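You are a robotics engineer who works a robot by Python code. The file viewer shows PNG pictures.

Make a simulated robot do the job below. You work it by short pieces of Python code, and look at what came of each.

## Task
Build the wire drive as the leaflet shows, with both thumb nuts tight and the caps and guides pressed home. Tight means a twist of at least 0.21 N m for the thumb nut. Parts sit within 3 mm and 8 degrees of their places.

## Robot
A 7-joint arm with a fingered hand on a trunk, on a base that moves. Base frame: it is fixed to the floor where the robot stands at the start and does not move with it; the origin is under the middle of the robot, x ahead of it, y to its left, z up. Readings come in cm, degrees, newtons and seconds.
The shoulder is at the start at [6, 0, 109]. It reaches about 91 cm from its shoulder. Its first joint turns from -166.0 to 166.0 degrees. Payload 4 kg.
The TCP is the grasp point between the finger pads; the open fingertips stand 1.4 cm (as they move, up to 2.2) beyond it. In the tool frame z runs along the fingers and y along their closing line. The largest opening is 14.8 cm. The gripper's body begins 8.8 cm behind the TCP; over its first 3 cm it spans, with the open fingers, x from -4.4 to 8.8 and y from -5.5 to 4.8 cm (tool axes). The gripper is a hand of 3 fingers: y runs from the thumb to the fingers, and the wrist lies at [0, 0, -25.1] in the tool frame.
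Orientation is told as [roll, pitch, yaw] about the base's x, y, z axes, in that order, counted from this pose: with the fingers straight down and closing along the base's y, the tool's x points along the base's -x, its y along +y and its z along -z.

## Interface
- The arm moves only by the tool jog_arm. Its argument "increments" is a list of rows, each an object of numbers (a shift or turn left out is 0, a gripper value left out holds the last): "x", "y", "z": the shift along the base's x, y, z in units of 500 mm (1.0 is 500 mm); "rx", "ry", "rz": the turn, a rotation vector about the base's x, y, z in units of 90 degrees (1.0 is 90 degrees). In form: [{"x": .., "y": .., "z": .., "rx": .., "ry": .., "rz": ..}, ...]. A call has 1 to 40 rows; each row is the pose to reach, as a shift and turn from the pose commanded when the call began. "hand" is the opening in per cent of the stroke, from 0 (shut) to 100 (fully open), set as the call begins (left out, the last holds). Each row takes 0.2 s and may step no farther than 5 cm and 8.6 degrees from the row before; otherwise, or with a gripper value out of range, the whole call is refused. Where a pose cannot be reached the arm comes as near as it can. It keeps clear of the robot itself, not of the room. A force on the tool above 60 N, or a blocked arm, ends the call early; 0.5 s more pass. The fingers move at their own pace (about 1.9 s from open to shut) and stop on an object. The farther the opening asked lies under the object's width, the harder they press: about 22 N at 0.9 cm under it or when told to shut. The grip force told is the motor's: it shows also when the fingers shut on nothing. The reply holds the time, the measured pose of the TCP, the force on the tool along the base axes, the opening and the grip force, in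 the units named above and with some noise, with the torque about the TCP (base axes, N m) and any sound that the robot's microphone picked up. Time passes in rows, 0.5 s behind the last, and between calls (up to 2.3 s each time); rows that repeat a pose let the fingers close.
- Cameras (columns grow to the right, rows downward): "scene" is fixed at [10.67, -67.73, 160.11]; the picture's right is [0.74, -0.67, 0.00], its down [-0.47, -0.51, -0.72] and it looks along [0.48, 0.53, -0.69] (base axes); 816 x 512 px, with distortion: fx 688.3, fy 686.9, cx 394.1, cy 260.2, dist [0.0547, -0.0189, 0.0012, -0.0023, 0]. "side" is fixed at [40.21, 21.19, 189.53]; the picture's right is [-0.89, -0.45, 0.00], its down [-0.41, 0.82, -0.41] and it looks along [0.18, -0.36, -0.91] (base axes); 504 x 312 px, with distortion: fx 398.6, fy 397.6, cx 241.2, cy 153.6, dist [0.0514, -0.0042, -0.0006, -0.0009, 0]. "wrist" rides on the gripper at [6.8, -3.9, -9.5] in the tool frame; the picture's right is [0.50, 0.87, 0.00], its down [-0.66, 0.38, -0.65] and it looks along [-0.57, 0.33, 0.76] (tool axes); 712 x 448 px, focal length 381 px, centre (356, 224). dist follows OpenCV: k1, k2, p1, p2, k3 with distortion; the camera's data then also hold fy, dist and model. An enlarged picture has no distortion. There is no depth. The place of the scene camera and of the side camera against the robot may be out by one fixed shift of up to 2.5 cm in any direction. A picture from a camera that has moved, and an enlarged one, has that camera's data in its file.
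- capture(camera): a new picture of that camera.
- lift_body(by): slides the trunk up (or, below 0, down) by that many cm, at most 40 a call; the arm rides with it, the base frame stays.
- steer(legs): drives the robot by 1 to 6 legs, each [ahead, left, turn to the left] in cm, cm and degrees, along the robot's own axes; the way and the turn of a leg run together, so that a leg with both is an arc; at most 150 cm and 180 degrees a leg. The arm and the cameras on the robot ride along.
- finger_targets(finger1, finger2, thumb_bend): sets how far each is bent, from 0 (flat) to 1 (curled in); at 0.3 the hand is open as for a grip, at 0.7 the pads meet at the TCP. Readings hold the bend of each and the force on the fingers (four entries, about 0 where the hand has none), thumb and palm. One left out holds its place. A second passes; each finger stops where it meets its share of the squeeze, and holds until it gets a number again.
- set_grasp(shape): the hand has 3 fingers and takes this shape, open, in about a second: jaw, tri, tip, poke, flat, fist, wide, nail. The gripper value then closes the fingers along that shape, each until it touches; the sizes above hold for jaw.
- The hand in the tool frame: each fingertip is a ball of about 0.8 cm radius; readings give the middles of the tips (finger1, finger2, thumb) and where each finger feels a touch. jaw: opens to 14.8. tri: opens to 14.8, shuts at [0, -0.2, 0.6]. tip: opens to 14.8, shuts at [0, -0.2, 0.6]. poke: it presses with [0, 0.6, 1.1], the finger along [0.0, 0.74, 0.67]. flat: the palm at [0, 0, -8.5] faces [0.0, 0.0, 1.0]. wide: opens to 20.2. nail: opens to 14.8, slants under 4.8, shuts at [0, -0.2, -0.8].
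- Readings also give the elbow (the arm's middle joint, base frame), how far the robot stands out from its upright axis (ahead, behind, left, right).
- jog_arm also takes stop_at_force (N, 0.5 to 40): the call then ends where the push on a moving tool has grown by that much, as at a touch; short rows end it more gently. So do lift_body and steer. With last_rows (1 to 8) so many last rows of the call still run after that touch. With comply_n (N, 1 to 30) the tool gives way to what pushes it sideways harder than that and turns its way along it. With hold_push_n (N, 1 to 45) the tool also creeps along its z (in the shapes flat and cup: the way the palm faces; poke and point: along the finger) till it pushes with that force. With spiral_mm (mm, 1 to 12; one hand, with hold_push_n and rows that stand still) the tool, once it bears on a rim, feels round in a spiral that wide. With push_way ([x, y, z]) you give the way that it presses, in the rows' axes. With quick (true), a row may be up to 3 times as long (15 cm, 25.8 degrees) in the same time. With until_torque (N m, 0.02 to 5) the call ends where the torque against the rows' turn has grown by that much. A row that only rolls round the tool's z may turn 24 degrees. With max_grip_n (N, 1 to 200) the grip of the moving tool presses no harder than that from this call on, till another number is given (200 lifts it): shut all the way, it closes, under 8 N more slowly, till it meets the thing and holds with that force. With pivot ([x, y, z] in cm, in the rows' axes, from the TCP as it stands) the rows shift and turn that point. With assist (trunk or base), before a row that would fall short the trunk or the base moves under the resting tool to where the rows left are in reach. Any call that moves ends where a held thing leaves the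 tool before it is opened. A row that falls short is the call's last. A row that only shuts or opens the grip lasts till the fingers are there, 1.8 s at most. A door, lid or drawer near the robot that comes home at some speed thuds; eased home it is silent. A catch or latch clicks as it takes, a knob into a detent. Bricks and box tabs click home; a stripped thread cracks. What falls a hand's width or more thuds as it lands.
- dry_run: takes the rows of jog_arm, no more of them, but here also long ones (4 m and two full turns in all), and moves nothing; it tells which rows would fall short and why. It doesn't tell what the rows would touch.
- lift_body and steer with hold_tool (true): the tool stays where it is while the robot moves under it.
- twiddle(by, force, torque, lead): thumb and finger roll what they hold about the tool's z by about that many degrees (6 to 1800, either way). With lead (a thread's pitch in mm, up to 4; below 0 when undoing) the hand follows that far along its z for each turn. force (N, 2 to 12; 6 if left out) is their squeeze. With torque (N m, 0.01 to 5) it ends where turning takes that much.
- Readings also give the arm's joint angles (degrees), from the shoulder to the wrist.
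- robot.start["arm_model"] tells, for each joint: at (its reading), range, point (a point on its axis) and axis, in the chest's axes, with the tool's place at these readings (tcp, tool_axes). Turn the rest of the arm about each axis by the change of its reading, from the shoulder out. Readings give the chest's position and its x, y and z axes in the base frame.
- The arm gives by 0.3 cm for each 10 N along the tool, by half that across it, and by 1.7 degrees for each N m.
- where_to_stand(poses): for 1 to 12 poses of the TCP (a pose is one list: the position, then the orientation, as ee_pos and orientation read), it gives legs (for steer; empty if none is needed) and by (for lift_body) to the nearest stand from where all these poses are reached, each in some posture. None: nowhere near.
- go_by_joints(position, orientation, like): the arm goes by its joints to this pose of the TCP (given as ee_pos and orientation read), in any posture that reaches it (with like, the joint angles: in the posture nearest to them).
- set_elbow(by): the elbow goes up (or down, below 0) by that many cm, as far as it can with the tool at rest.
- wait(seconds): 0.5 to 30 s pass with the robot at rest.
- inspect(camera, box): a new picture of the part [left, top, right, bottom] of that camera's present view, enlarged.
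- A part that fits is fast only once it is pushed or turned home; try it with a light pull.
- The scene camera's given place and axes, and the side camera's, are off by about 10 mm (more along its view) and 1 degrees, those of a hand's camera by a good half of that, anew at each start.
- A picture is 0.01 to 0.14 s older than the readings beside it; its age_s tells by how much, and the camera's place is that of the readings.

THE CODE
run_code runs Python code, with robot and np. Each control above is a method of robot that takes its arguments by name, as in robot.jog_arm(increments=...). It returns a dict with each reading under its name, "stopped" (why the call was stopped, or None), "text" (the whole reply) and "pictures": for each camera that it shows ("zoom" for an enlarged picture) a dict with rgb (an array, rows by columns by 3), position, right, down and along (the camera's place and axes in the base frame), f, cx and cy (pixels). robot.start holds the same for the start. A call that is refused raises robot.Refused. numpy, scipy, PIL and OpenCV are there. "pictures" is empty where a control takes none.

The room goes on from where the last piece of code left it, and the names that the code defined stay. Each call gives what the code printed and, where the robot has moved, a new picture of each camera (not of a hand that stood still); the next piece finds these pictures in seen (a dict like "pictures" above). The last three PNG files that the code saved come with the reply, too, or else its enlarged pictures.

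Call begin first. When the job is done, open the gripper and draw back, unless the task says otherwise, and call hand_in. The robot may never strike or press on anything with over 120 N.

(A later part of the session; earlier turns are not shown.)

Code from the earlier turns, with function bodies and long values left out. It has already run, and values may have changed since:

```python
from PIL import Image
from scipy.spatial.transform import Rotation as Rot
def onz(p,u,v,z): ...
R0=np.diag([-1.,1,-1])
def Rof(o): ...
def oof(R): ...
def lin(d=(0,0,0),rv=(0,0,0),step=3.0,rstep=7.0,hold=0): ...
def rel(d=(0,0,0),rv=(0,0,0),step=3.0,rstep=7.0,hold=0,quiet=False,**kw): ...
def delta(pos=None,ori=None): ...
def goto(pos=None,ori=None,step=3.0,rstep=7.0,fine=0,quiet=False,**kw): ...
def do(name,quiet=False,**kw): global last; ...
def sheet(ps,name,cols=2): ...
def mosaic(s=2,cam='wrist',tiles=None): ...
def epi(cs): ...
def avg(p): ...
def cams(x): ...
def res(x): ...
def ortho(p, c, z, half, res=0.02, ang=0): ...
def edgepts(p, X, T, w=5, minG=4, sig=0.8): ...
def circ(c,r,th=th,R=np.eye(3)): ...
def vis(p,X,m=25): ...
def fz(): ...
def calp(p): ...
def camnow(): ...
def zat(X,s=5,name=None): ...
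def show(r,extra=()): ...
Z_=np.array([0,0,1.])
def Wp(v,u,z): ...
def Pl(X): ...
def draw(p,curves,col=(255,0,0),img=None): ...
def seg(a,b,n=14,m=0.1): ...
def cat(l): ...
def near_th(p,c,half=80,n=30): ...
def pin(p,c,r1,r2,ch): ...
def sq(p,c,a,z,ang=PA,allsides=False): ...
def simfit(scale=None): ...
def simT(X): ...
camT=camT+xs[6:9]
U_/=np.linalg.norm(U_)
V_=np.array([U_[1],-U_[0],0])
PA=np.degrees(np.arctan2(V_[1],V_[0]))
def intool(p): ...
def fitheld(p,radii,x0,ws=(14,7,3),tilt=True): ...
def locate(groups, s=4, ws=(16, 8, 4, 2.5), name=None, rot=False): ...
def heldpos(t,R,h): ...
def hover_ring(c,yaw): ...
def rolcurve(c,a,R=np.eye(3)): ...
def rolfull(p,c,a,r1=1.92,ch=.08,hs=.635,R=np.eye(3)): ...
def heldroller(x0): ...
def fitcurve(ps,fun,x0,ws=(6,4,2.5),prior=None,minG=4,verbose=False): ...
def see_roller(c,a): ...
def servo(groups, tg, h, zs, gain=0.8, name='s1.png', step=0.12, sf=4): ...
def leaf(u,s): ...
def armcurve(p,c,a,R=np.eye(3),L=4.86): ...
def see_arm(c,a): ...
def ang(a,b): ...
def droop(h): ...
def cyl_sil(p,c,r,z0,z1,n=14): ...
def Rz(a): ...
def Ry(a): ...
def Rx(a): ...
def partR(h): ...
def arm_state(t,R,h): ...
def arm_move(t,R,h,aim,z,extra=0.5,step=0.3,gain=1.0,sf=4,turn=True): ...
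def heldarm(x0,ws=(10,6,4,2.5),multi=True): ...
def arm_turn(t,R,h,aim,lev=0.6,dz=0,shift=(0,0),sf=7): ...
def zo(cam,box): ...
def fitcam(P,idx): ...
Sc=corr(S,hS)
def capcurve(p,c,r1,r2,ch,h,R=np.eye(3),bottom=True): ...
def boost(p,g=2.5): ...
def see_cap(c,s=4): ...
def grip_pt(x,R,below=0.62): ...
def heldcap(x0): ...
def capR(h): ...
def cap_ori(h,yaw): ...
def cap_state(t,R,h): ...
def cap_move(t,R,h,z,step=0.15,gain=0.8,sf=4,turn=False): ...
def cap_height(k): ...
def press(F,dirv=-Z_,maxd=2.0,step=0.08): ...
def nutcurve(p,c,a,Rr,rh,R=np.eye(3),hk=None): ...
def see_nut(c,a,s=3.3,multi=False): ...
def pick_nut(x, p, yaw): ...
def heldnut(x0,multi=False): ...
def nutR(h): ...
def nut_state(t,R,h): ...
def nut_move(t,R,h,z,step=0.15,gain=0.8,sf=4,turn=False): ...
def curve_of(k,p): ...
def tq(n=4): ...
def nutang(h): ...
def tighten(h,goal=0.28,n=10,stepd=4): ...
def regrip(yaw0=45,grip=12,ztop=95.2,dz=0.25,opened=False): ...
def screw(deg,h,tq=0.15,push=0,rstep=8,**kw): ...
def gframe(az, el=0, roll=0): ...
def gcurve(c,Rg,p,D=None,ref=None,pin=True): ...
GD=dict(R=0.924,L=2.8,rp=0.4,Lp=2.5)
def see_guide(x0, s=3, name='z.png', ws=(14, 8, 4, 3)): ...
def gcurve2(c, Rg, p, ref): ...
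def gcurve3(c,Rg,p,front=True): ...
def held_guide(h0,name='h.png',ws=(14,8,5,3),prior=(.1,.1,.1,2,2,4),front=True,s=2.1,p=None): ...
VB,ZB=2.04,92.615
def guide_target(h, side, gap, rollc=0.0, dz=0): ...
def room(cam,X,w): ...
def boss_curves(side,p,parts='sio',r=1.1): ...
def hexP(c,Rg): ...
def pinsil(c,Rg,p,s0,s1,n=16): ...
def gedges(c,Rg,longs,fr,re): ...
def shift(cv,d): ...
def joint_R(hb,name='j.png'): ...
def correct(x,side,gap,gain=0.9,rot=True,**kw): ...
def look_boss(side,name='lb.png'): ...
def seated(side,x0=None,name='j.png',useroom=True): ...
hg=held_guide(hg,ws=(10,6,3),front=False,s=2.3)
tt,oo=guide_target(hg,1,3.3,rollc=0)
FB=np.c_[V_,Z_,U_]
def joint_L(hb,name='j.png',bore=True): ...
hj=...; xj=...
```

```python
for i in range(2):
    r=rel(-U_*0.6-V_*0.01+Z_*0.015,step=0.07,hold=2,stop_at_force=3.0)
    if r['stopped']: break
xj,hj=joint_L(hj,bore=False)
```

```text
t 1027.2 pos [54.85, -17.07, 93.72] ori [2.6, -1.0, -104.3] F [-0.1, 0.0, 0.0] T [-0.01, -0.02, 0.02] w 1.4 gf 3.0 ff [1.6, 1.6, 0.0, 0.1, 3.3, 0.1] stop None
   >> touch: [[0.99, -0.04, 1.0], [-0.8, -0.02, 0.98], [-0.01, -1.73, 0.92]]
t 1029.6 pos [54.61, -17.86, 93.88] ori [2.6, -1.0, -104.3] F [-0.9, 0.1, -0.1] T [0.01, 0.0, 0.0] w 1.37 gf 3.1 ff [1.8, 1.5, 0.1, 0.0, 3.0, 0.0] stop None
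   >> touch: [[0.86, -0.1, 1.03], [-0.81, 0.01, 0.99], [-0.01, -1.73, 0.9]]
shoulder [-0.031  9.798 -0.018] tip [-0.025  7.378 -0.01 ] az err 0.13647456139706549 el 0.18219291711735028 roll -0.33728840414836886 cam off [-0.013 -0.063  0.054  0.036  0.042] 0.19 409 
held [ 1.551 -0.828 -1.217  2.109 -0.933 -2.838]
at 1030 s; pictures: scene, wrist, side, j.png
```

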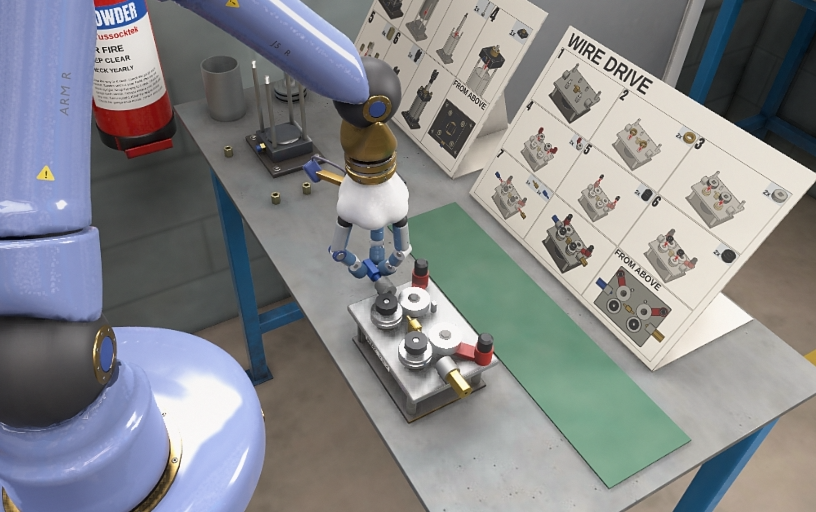

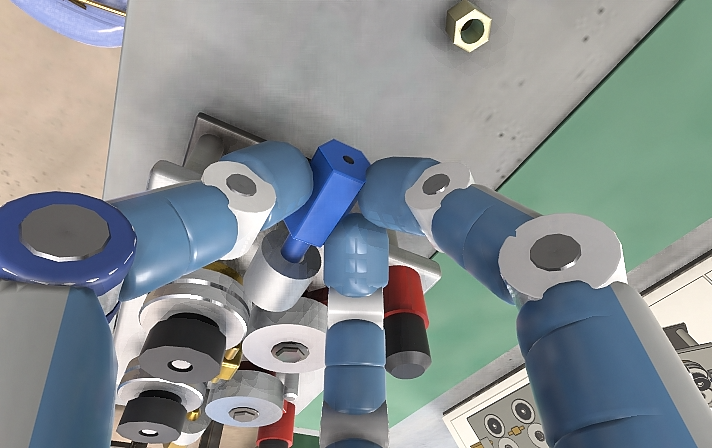

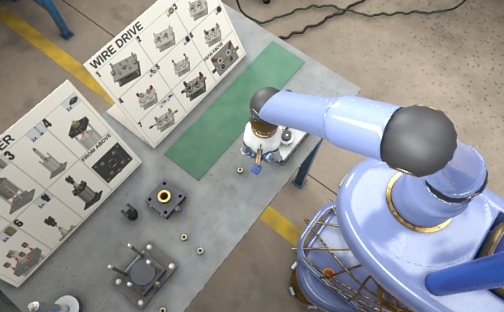

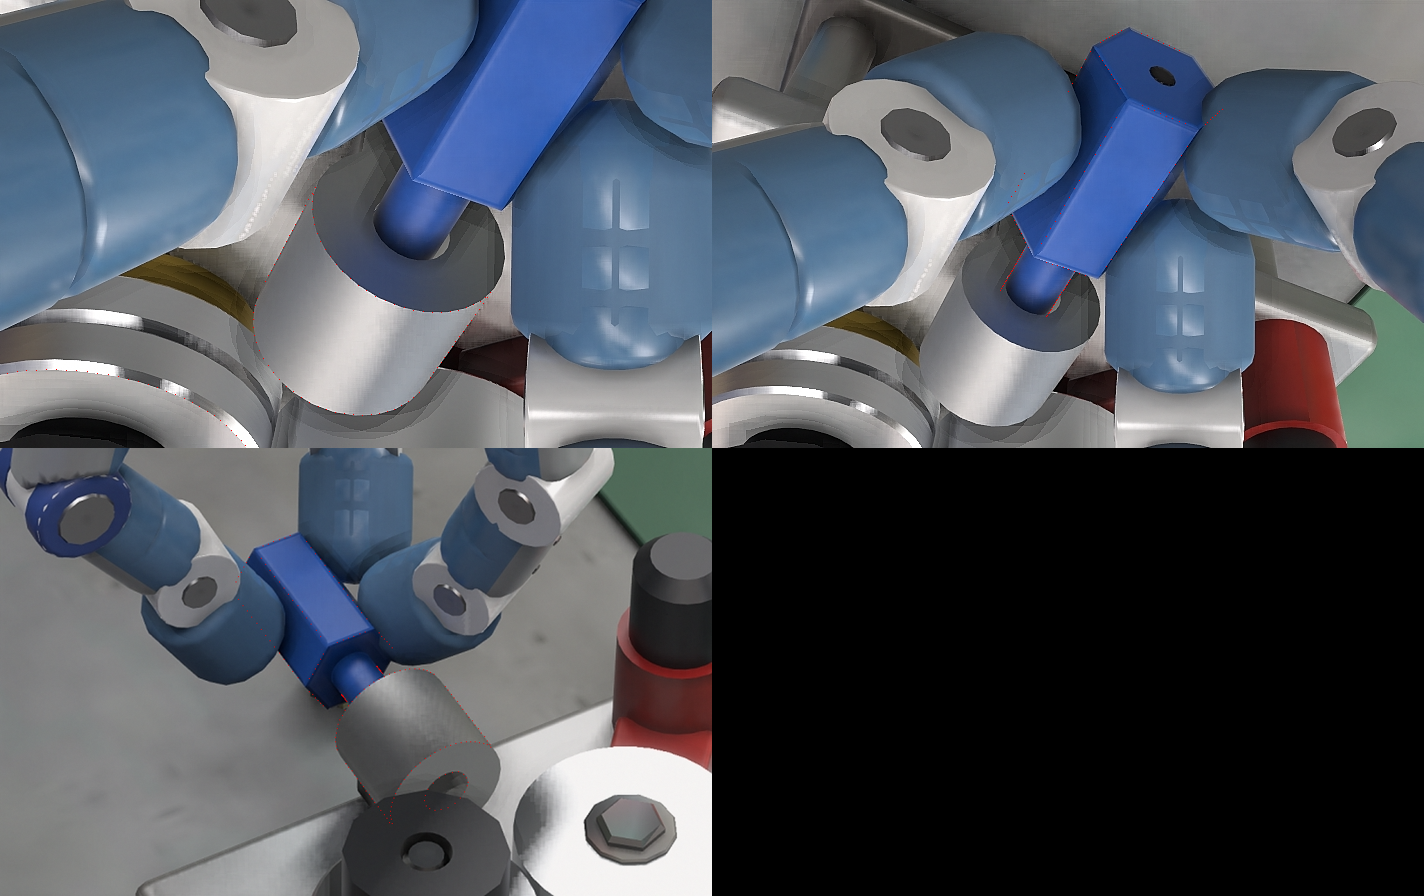

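```python
for i in range(2):
    r=rel(-U_*0.52+V_*0.02,step=0.07,hold=2,stop_at_force=3.0)
    if r['stopped']: break
print(r['fingertips'],r['bend'])
xj,hj=joint_L(hj,bore=False)
```

```text
t 1031.8 pos [54.5, -18.39, 93.77] ori [2.6, -1.0, -104.3] F [-0.16, -0.18, 0.11] T [0.01, -0.01, -0.03] w 1.37 gf 2.5 ff [1.7, 1.5, 0.0, 0.1, 3.0, 0.1] stop None
   >> touch: [[0.83, -0.16, 0.96], [-0.82, 0.02, 1.0], [0.06, -1.67, 0.92]]
t 1034.0 pos [54.54, -18.94, 93.83] ori [2.6, -1.0, -104.3] F [-0.31, 0.33, -0.18] T [0.0, 0.01, -0.02] w 1.36 gf 2.7 ff [1.5, 1.3, 0.0, 0.0, 3.1, 0.0] stop None
   >> touch: [[0.86, -0.14, 0.91], [-0.81, -0.07, 0.97], [-0.05, -1.69, 0.93]]
[[0.89, 0.52, 0.59], [-0.82, 0.55, 0.69], [-0.02, -2.2, 0.63]] [0.68, 0.69, 0.62]
shoulder [0.051 8.687 0.001] tip [0.014 6.267 0.035] az err -0.8903694444982193 el 0.8139112270822678 roll -0.5344532679346472 cam off [ 0.031 -0.075  0.067  0.035  0.042] 0.22 330 
held [ 1.557 -0.862 -1.227  1.14  -0.227 -3.103]
at 1034 s; pictures: scene, wrist, side, j.png
```

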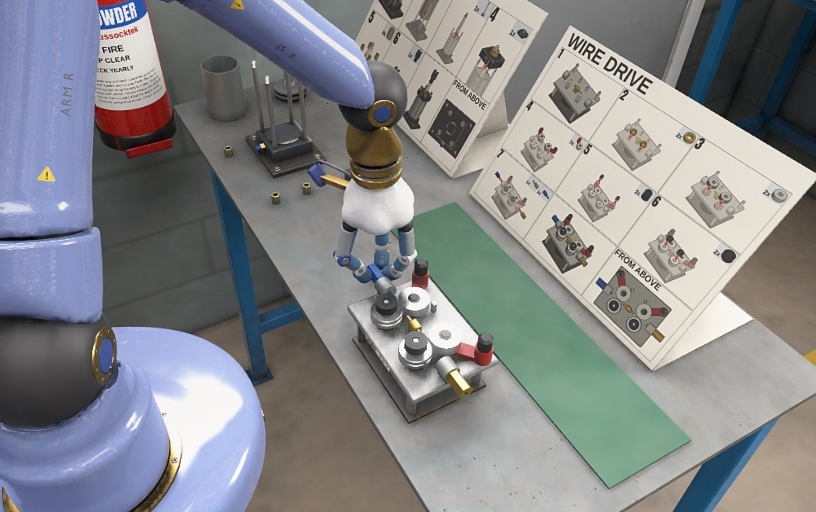

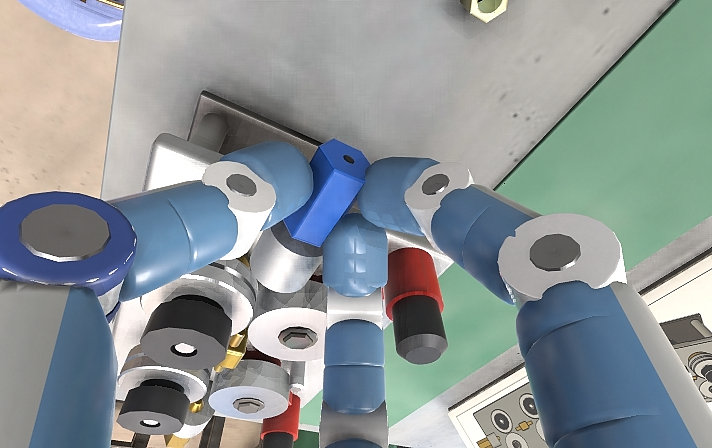

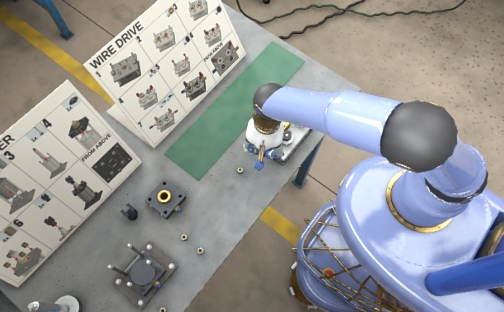

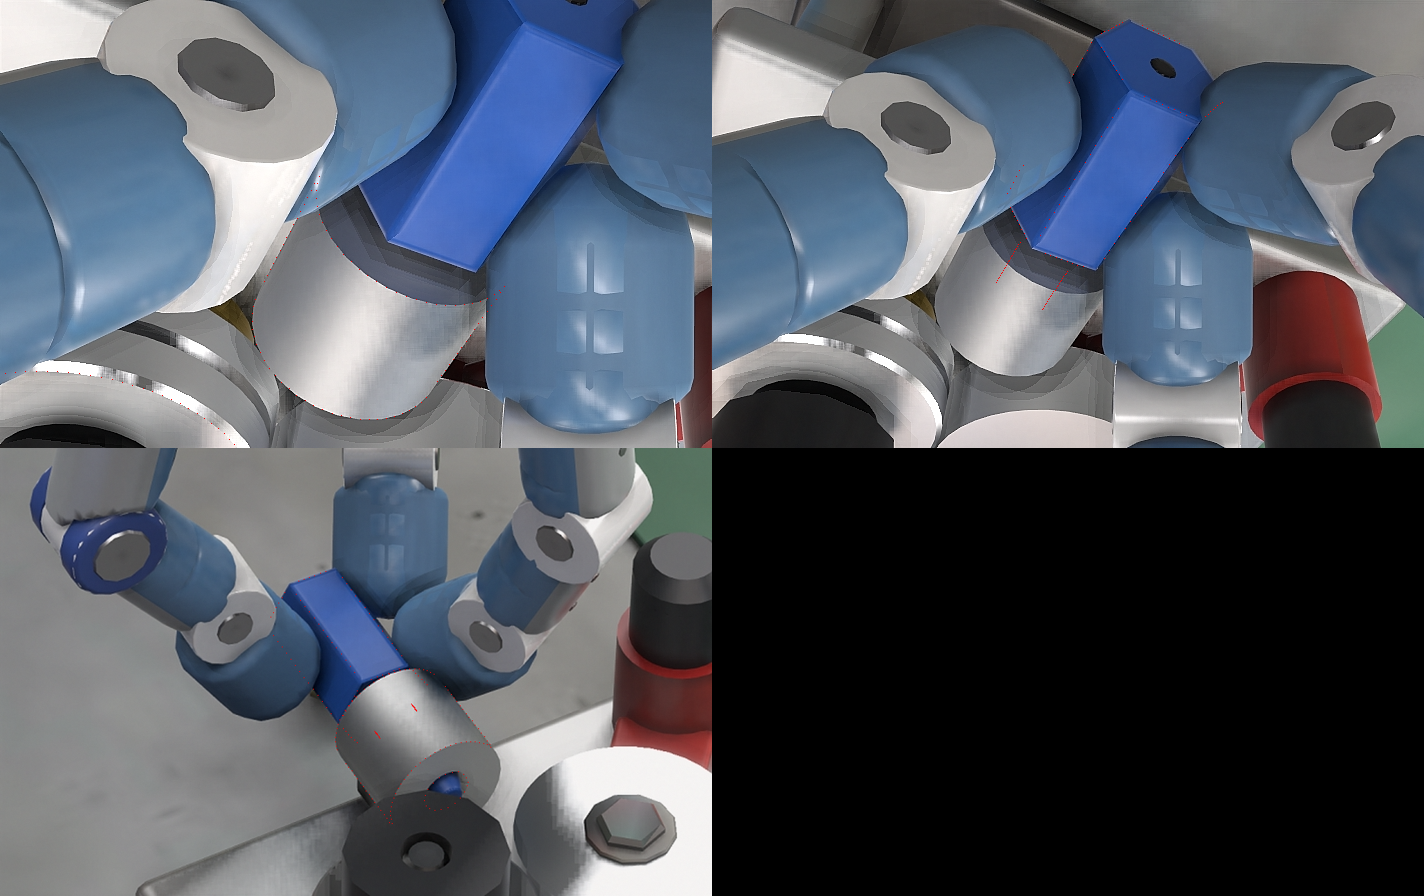

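```python
r=do('finger_targets',finger1=0.684,finger2=0.684,thumb_bend=0.605); print(r['fingertips'],r['bend'])
r=do('finger_targets',finger1=0.68,finger2=0.68,thumb_bend=0.585); print(r['fingertips'],r['bend'])
r=do('finger_targets',thumb_bend=0.555); print(r['fingertips'],r['bend'])
r=rel(V_*0.4+U_*0.05,step=0.08,hold=2)
look_boss(1)
```

```text
t 1034.9 pos [54.56, -18.92, 93.8] ori [2.6, -1.0, -104.3] F [0.08, -0.1, -0.16] T [0.01, -0.01, 0.01] w 1.96 gf 0.0 ff [0.1, 0.1, 0.1, 0.0, 0.0, 0.1] stop None
[[1.03, 0.59, 0.64], [-1.01, 0.47, 0.62], [0.0, -2.7, 0.65]] [0.68, 0.68, 0.6]
t 1035.8 pos [54.56, -18.92, 93.8] ori [2.6, -1.0, -104.3] F [0.08, -0.19, -0.02] T [-0.01, 0.0, 0.0] w 2.28 gf 0.1 ff [0.1, 0.1, 0.0, 0.1, 0.0, 0.0] stop None
[[1.03, 0.59, 0.64], [-1.01, 0.47, 0.62], [0.06, -3.01, 0.59]] [0.68, 0.68, 0.58]
t 1036.7 pos [54.56, -18.92, 93.8] ori [2.6, -1.0, -104.3] F [0.11, 0.19, 0.19] T [0.01, 0.0, 0.0] w 2.78 gf 0.1 ff [0.1, 0.0, 0.0, 0.0, 0.1, 0.0] stop None
[[1.03, 0.59, 0.64], [-1.01, 0.47, 0.62], [-0.09, -3.6, 0.58]] [0.68, 0.68, 0.55]
t 1038.4 pos [54.7, -18.73, 93.75] ori [2.6, -1.0, -104.3] F [0.28, 0.18, -0.01] T [-0.01, 0.01, -0.01] w 2.79 gf 0.2 ff [0.1, 0.0, 0.0, 0.0, 0.0, 0.0] stop None
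at 1038 s; pictures: scene, wrist, side, lb.png
```

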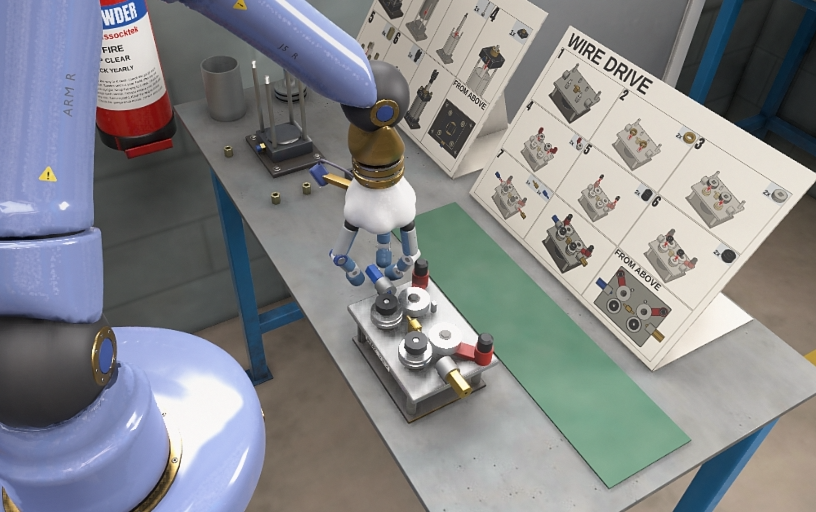

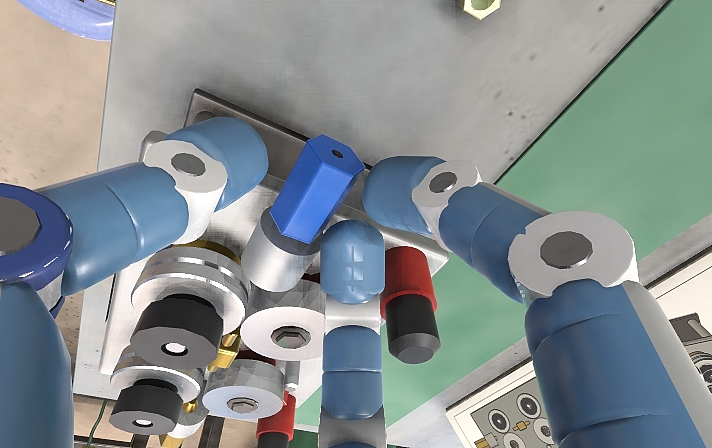

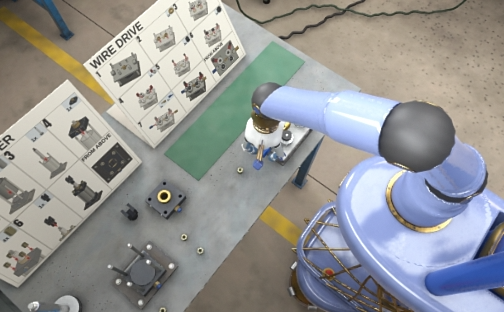

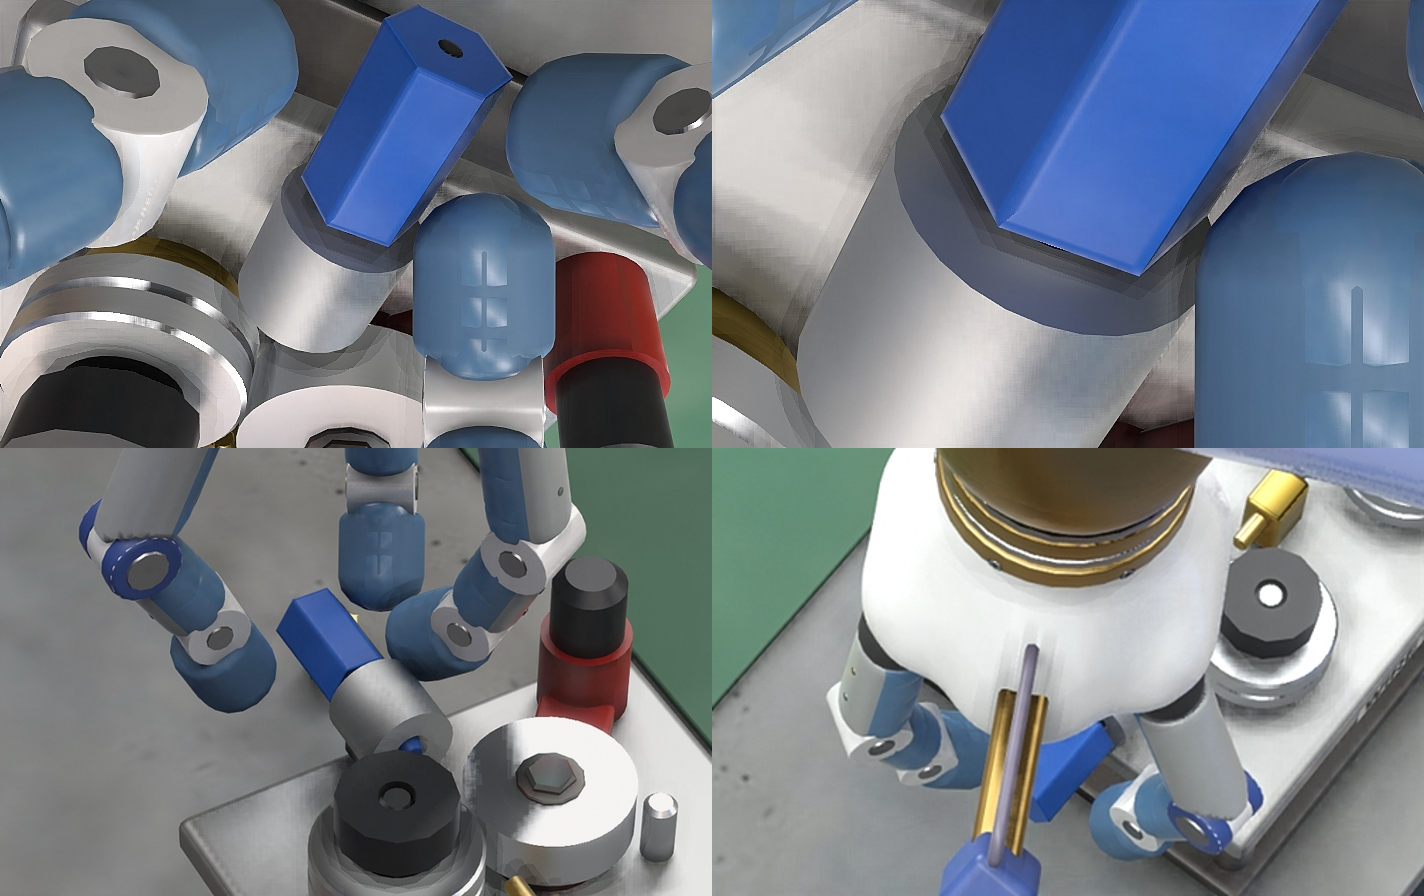

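```python
r=rel(U_*4.5+V_*0.1,step=0.4,stop_at_force=4)
r=rel(Z_*2,step=1,quiet=True)
r=rel(hold=6,hand=0,max_grip_n=12); print(r['fingertips'],r['bend'])
for nm,(u,v) in dict(block=(378,205),clevis=(371,158),posts=(288,172),posts2=(325,160),nut=(306,192),nut2=(276,202),nut0=(376,279)).items(): print(nm,Pl(onz(Sc,u,v,84.92)))
Rp=Rot.from_rotvec(-V_*np.radians(48)).as_matrix()@Rof([0,0,PA]); print(Rp[:,2]@U_,oof(Rp))
ft=np.array([0.03,-0.95,0.62]); tP=Wp(VB,11.2+0.3+0.95+1.2,ZB)-Rp@ft
print('wrist',Pl(tP+Rp@np.array([0,0,-25.1])),'cam',Pl(tP+Rp@camT))
d,rv=delta(tP+U_*1.5+Z_,oof(Rp)); print(robot.dry_run(increments=lin(d,rv,3,7,0))['text'][:500])
```

```text
t 1041.2 pos [55.92, -14.46, 93.77] ori [2.6, -1.0, -104.3] F [1.0, -0.3, 0.2] T [0.02, 0.03, 0.01] w 2.79 gf 0.0 ff [0.0, 0.0, 0.1, 0.1, 0.0, 0.0] stop None
t 1044.6 pos [55.83, -14.46, 95.76] ori [2.6, -1.0, -104.3] F [0.02, 0.03, -0.07] T [0.05, 0.01, -0.01] w 0.0 gf 11.6 ff [0.0, 0.1, 0.0, 0.0, 0.0, 0.0] stop None
[[0.59, 0.2, 0.73], [-0.51, 0.33, 0.72], [0.05, -0.68, 0.6]] [0.7, 0.7, 0.7]
block [13.909 30.995 84.92 ]
clevis [19.171 43.227 84.92 ]
posts [ 4.519 46.22  84.92 ]
posts2 [11.681 46.473 84.92 ]
nut [ 4.935 39.67  84.92 ]
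nut2 [-0.484 39.531 84.92 ]
nut0 [ 5.421 16.056 84.92 ]
-0.7431448254773941 [-48.      0.    -12.265]
wrist [  2.07   33.399 109.119] cam [ -4.042  18.414 100.418]
every row is in reach
fingertips at the last pose, as now bent (base frame): [[54.3, -13.1, 92.8], [55.4, -13.3, 92.7], [54.8, -13.8, 93.5]]
at 1045 s; pictures: scene, wrist, side
```

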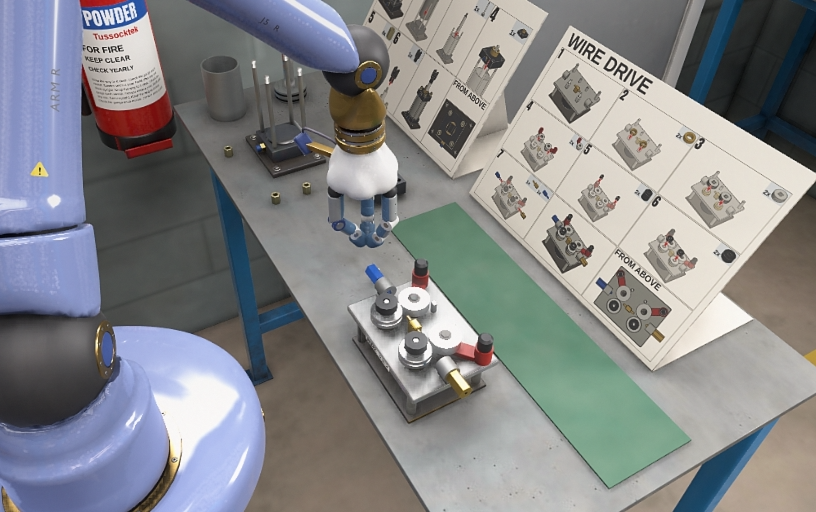

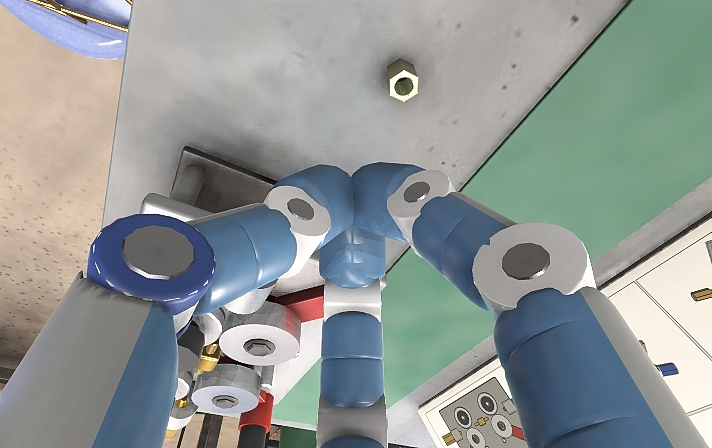

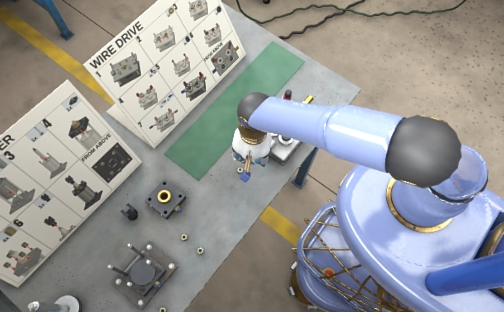

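```python
goto(Wp(2.1,16,96),[0,0,PA],rstep=7)
goto(tP+U_*1.2+Z_*0.8,oof(Rp),rstep=5)
goto(tP,oof(Rp),step=0.3,stop_at_force=4)
rel(hold=2,quiet=True)
xs=seated(1)
```

```text
t 1048.1 pos [55.15, -13.15, 96.08] ori [0.0, 0.1, -12.1] F [0.1, 0.2, -0.2] T [0.03, -0.01, 0.0] w 0.0 gf 12.2 ff [0.0, 0.0, 0.1, 0.1, 0.0, 0.1] stop None
t 1050.5 pos [54.83, -12.97, 93.05] ori [-48.3, 0.0, -12.3] F [0.0, -0.4, -0.8] T [-0.01, -0.05, 0.0] w 0.0 gf 12.3 ff [0.0, 0.1, 0.1, 0.0, 0.1, 0.0] stop None
t 1052.3 pos [54.59, -14.24, 92.39] ori [-48.2, 0.0, -12.3] F [-0.2, -0.6, -0.8] T [-0.02, 0.02, -0.01] w 0.0 gf 12.3 ff [0.1, 0.0, 0.0, 0.0, 0.1, 0.1] stop None
shoulder dv,gap,dz [-0.003  0.28  -0.041] az err -1.1054438013678123 el 2.773024455270774 roll -2.1907123596426685 off [ 0.147 -0.1    0.032  0.032  0.043  0.112 -0.039] 0.25 534 true tcp [ 1.859 14.826 92.375]
at 1053 s; pictures: scene, wrist, side, j.png
```

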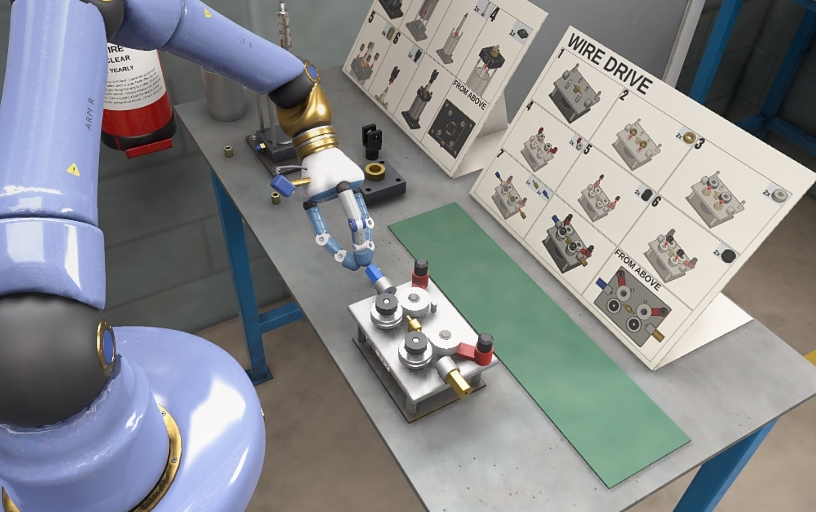

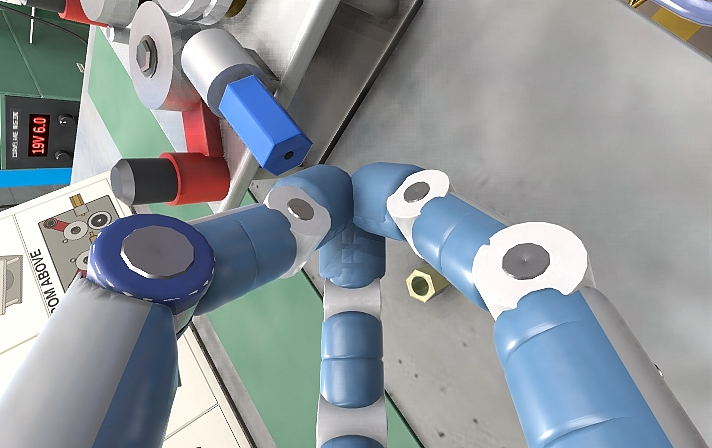

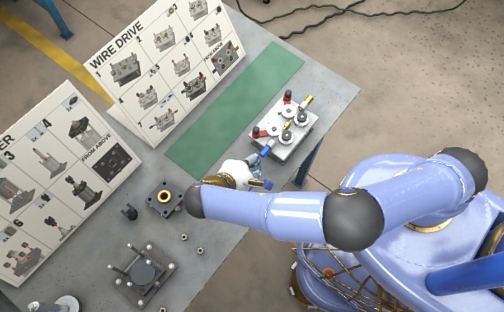

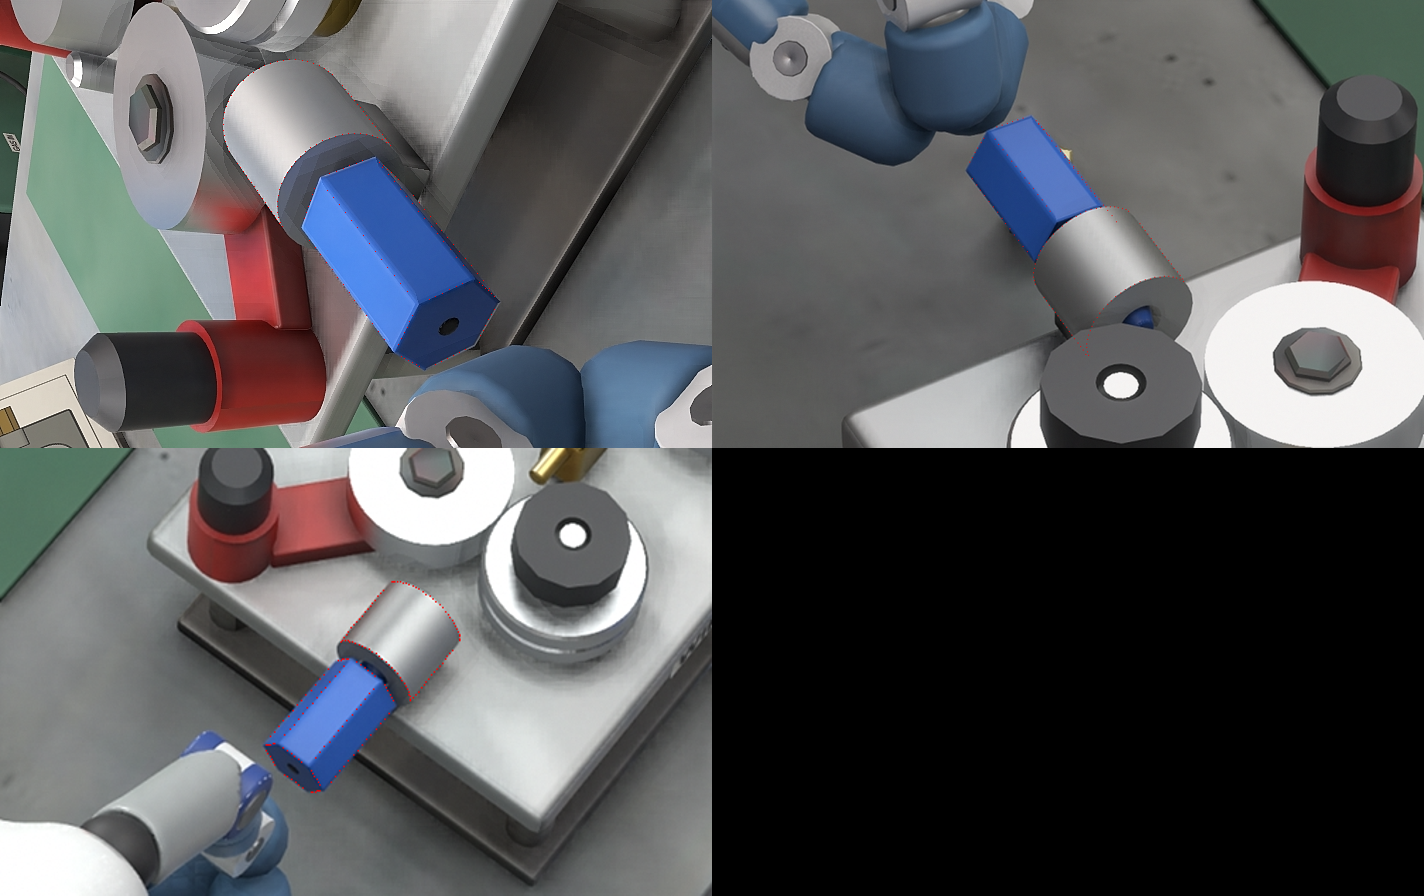

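```python
r=rel(-U_*0.6+V_*0.2-Z_*0.15,step=0.1,hold=1,stop_at_force=3.5)
r=rel(-U_*1.6,step=0.06,stop_at_force=3.5)
r=rel(hold=10,hold_push_n=8,push_way=list(map(float,-U_)))
look_boss(1)
```

```text
t 1054.8 pos [54.53, -14.94, 92.15] ori [-48.2, 0.0, -12.3] F [0.2, -0.6, -0.1] T [0.01, -0.01, -0.02] w 0.0 gf 11.6 ff [0.1, 0.0, 0.1, 0.1, 0.1, 0.1] stop None
t 1060.3 pos [54.21, -16.04, 92.25] ori [-48.2, 0.0, -12.3] F [0.3, 0.6, 0.0] T [-0.02, -0.03, 0.0] w 0.0 gf 11.6 ff [0.1, 0.0, 0.0, 0.1, 0.1, 0.0] stop stopped in row 25: the force on the tool changed by as much as was asked; the commanded pose now lies on the row's line, as far along as the tool got
   >> heard: snap
   >> stopped in row 25: the force on the tool changed by as much as was asked; the commanded pose now lies on the row's line, as far along as the tool got
t 1062.6 pos [54.19, -16.25, 92.34] ori [-48.0, 0.0, -12.3] F [0.34, 6.44, 1.02] T [-0.05, -0.01, -0.02] w 0.0 gf 12.1 ff [0.0, 0.0, 0.0, 0.1, 0.0, 0.0] stop None
at 1063 s; pictures: scene, wrist, side, lb.png
```

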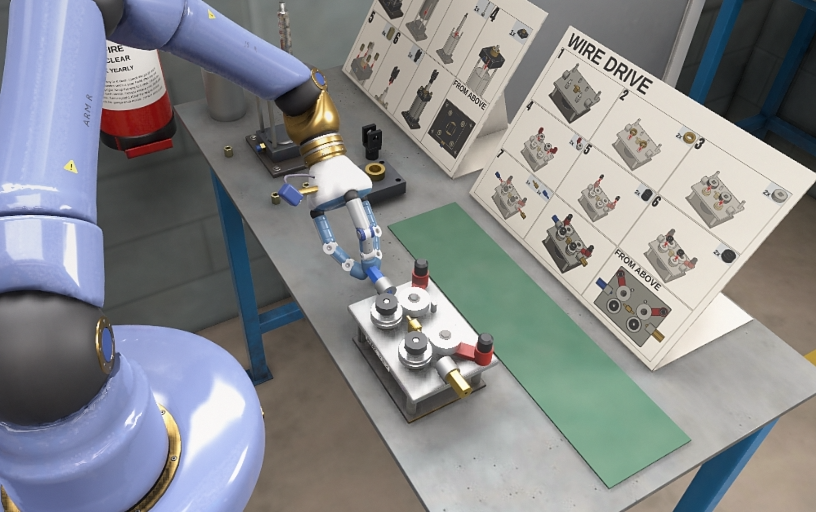

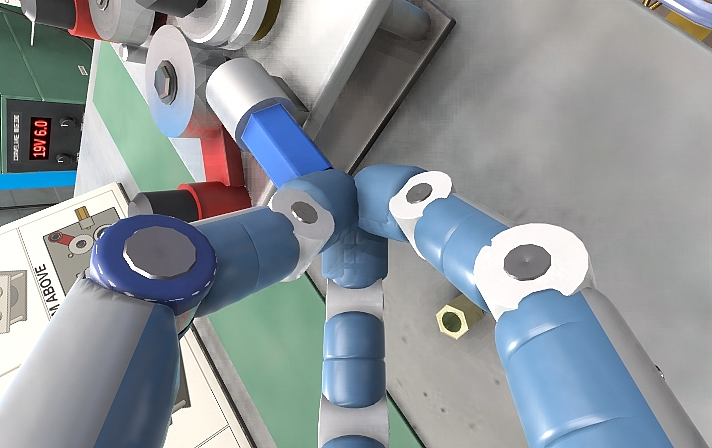

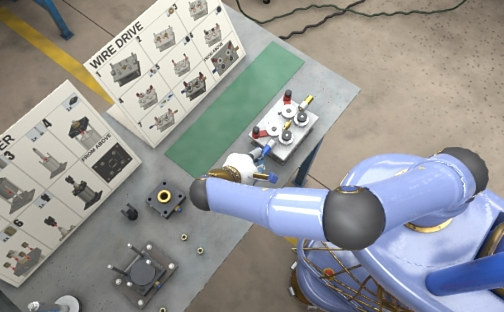

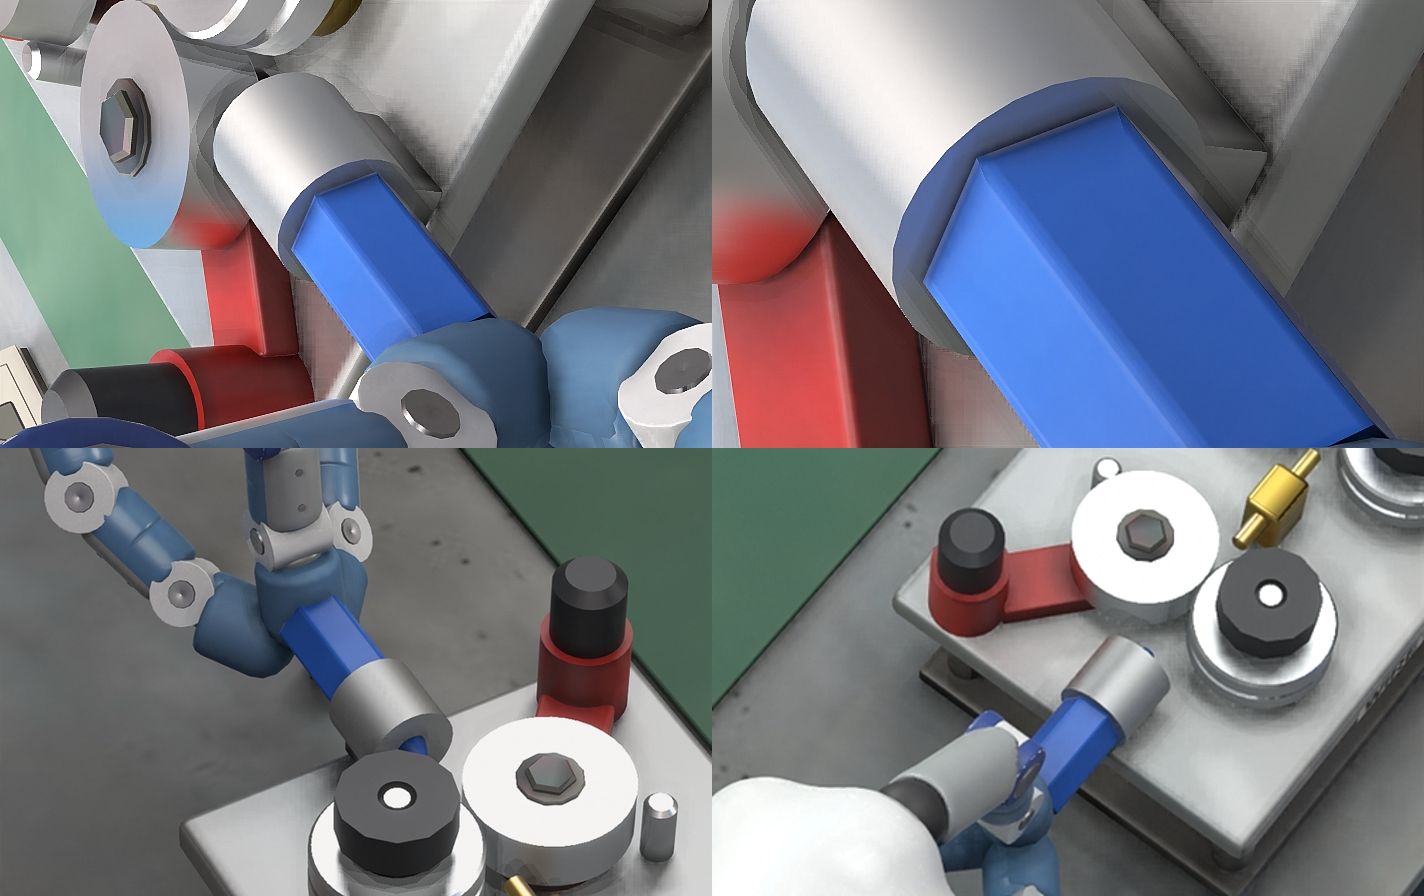

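```python
r=rel(hold=8,hold_push_n=12,push_way=list(map(float,-U_)))
r=rel(U_*1.8,step=0.15,hold=2)
xs=seated(1)
rel(U_*1.0+Z_*6,step=1.2,quiet=True)
goto(Wp(2,15,104),[0,0,PA],rstep=6,hand=100)
goto(Wp(7.5,2,103),[0,0,PA],hand=100)
rel(hold=3,quiet=True)
m=calp(mosaic(2)); Image.fromarray(m['rgb']).save('m.png')
```

```text
t 1064.6 pos [54.2, -16.23, 92.38] ori [-48.1, -0.1, -12.2] F [1.92, 11.01, 2.32] T [-0.06, 0.03, 0.04] w 0.0 gf 11.7 ff [0.0, 0.0, 0.0, 0.0, 30.0, 0.0] stop None
   >> touch: [-, -, [-0.06, -0.34, 0.78]]
t 1067.5 pos [54.58, -15.0, 92.28] ori [-48.1, 0.1, -12.5] F [-0.03, 0.22, -0.38] T [-0.02, 0.03, -0.02] w 0.0 gf 12.3 ff [0.0, 0.0, 0.0, 0.0, 0.0, 0.0] stop None
shoulder dv,gap,dz [-0.147 -0.037  0.327] az err -2.9630141766493807 el 6.42030397363417 roll -0.9713976078404105 off [ 0.079  0.037  0.034  0.03   0.043  0.1   -0.057] 0.4 509 true tcp [ 2.048 13.901 92.226]
t 1071.4 pos [54.65, -13.92, 103.83] ori [0.0, -0.2, -12.0] F [-0.1, 0.2, -0.3] T [-0.02, -0.01, -0.01] w 14.75 gf 0.0 ff [0.0, 0.0, 0.1, 0.0, 0.1, 0.1] stop None
t 1073.0 pos [57.31, -27.95, 103.07] ori [0.3, 0.2, -12.1] F [-0.6, 0.3, -1.2] T [-0.02, 0.01, 0.0] w 14.75 gf 0.0 ff [0.0, 0.1, 0.0, 0.1, 0.0, 0.0] stop None
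at 1074 s; pictures: scene, wrist, side, j.png, m.png
```

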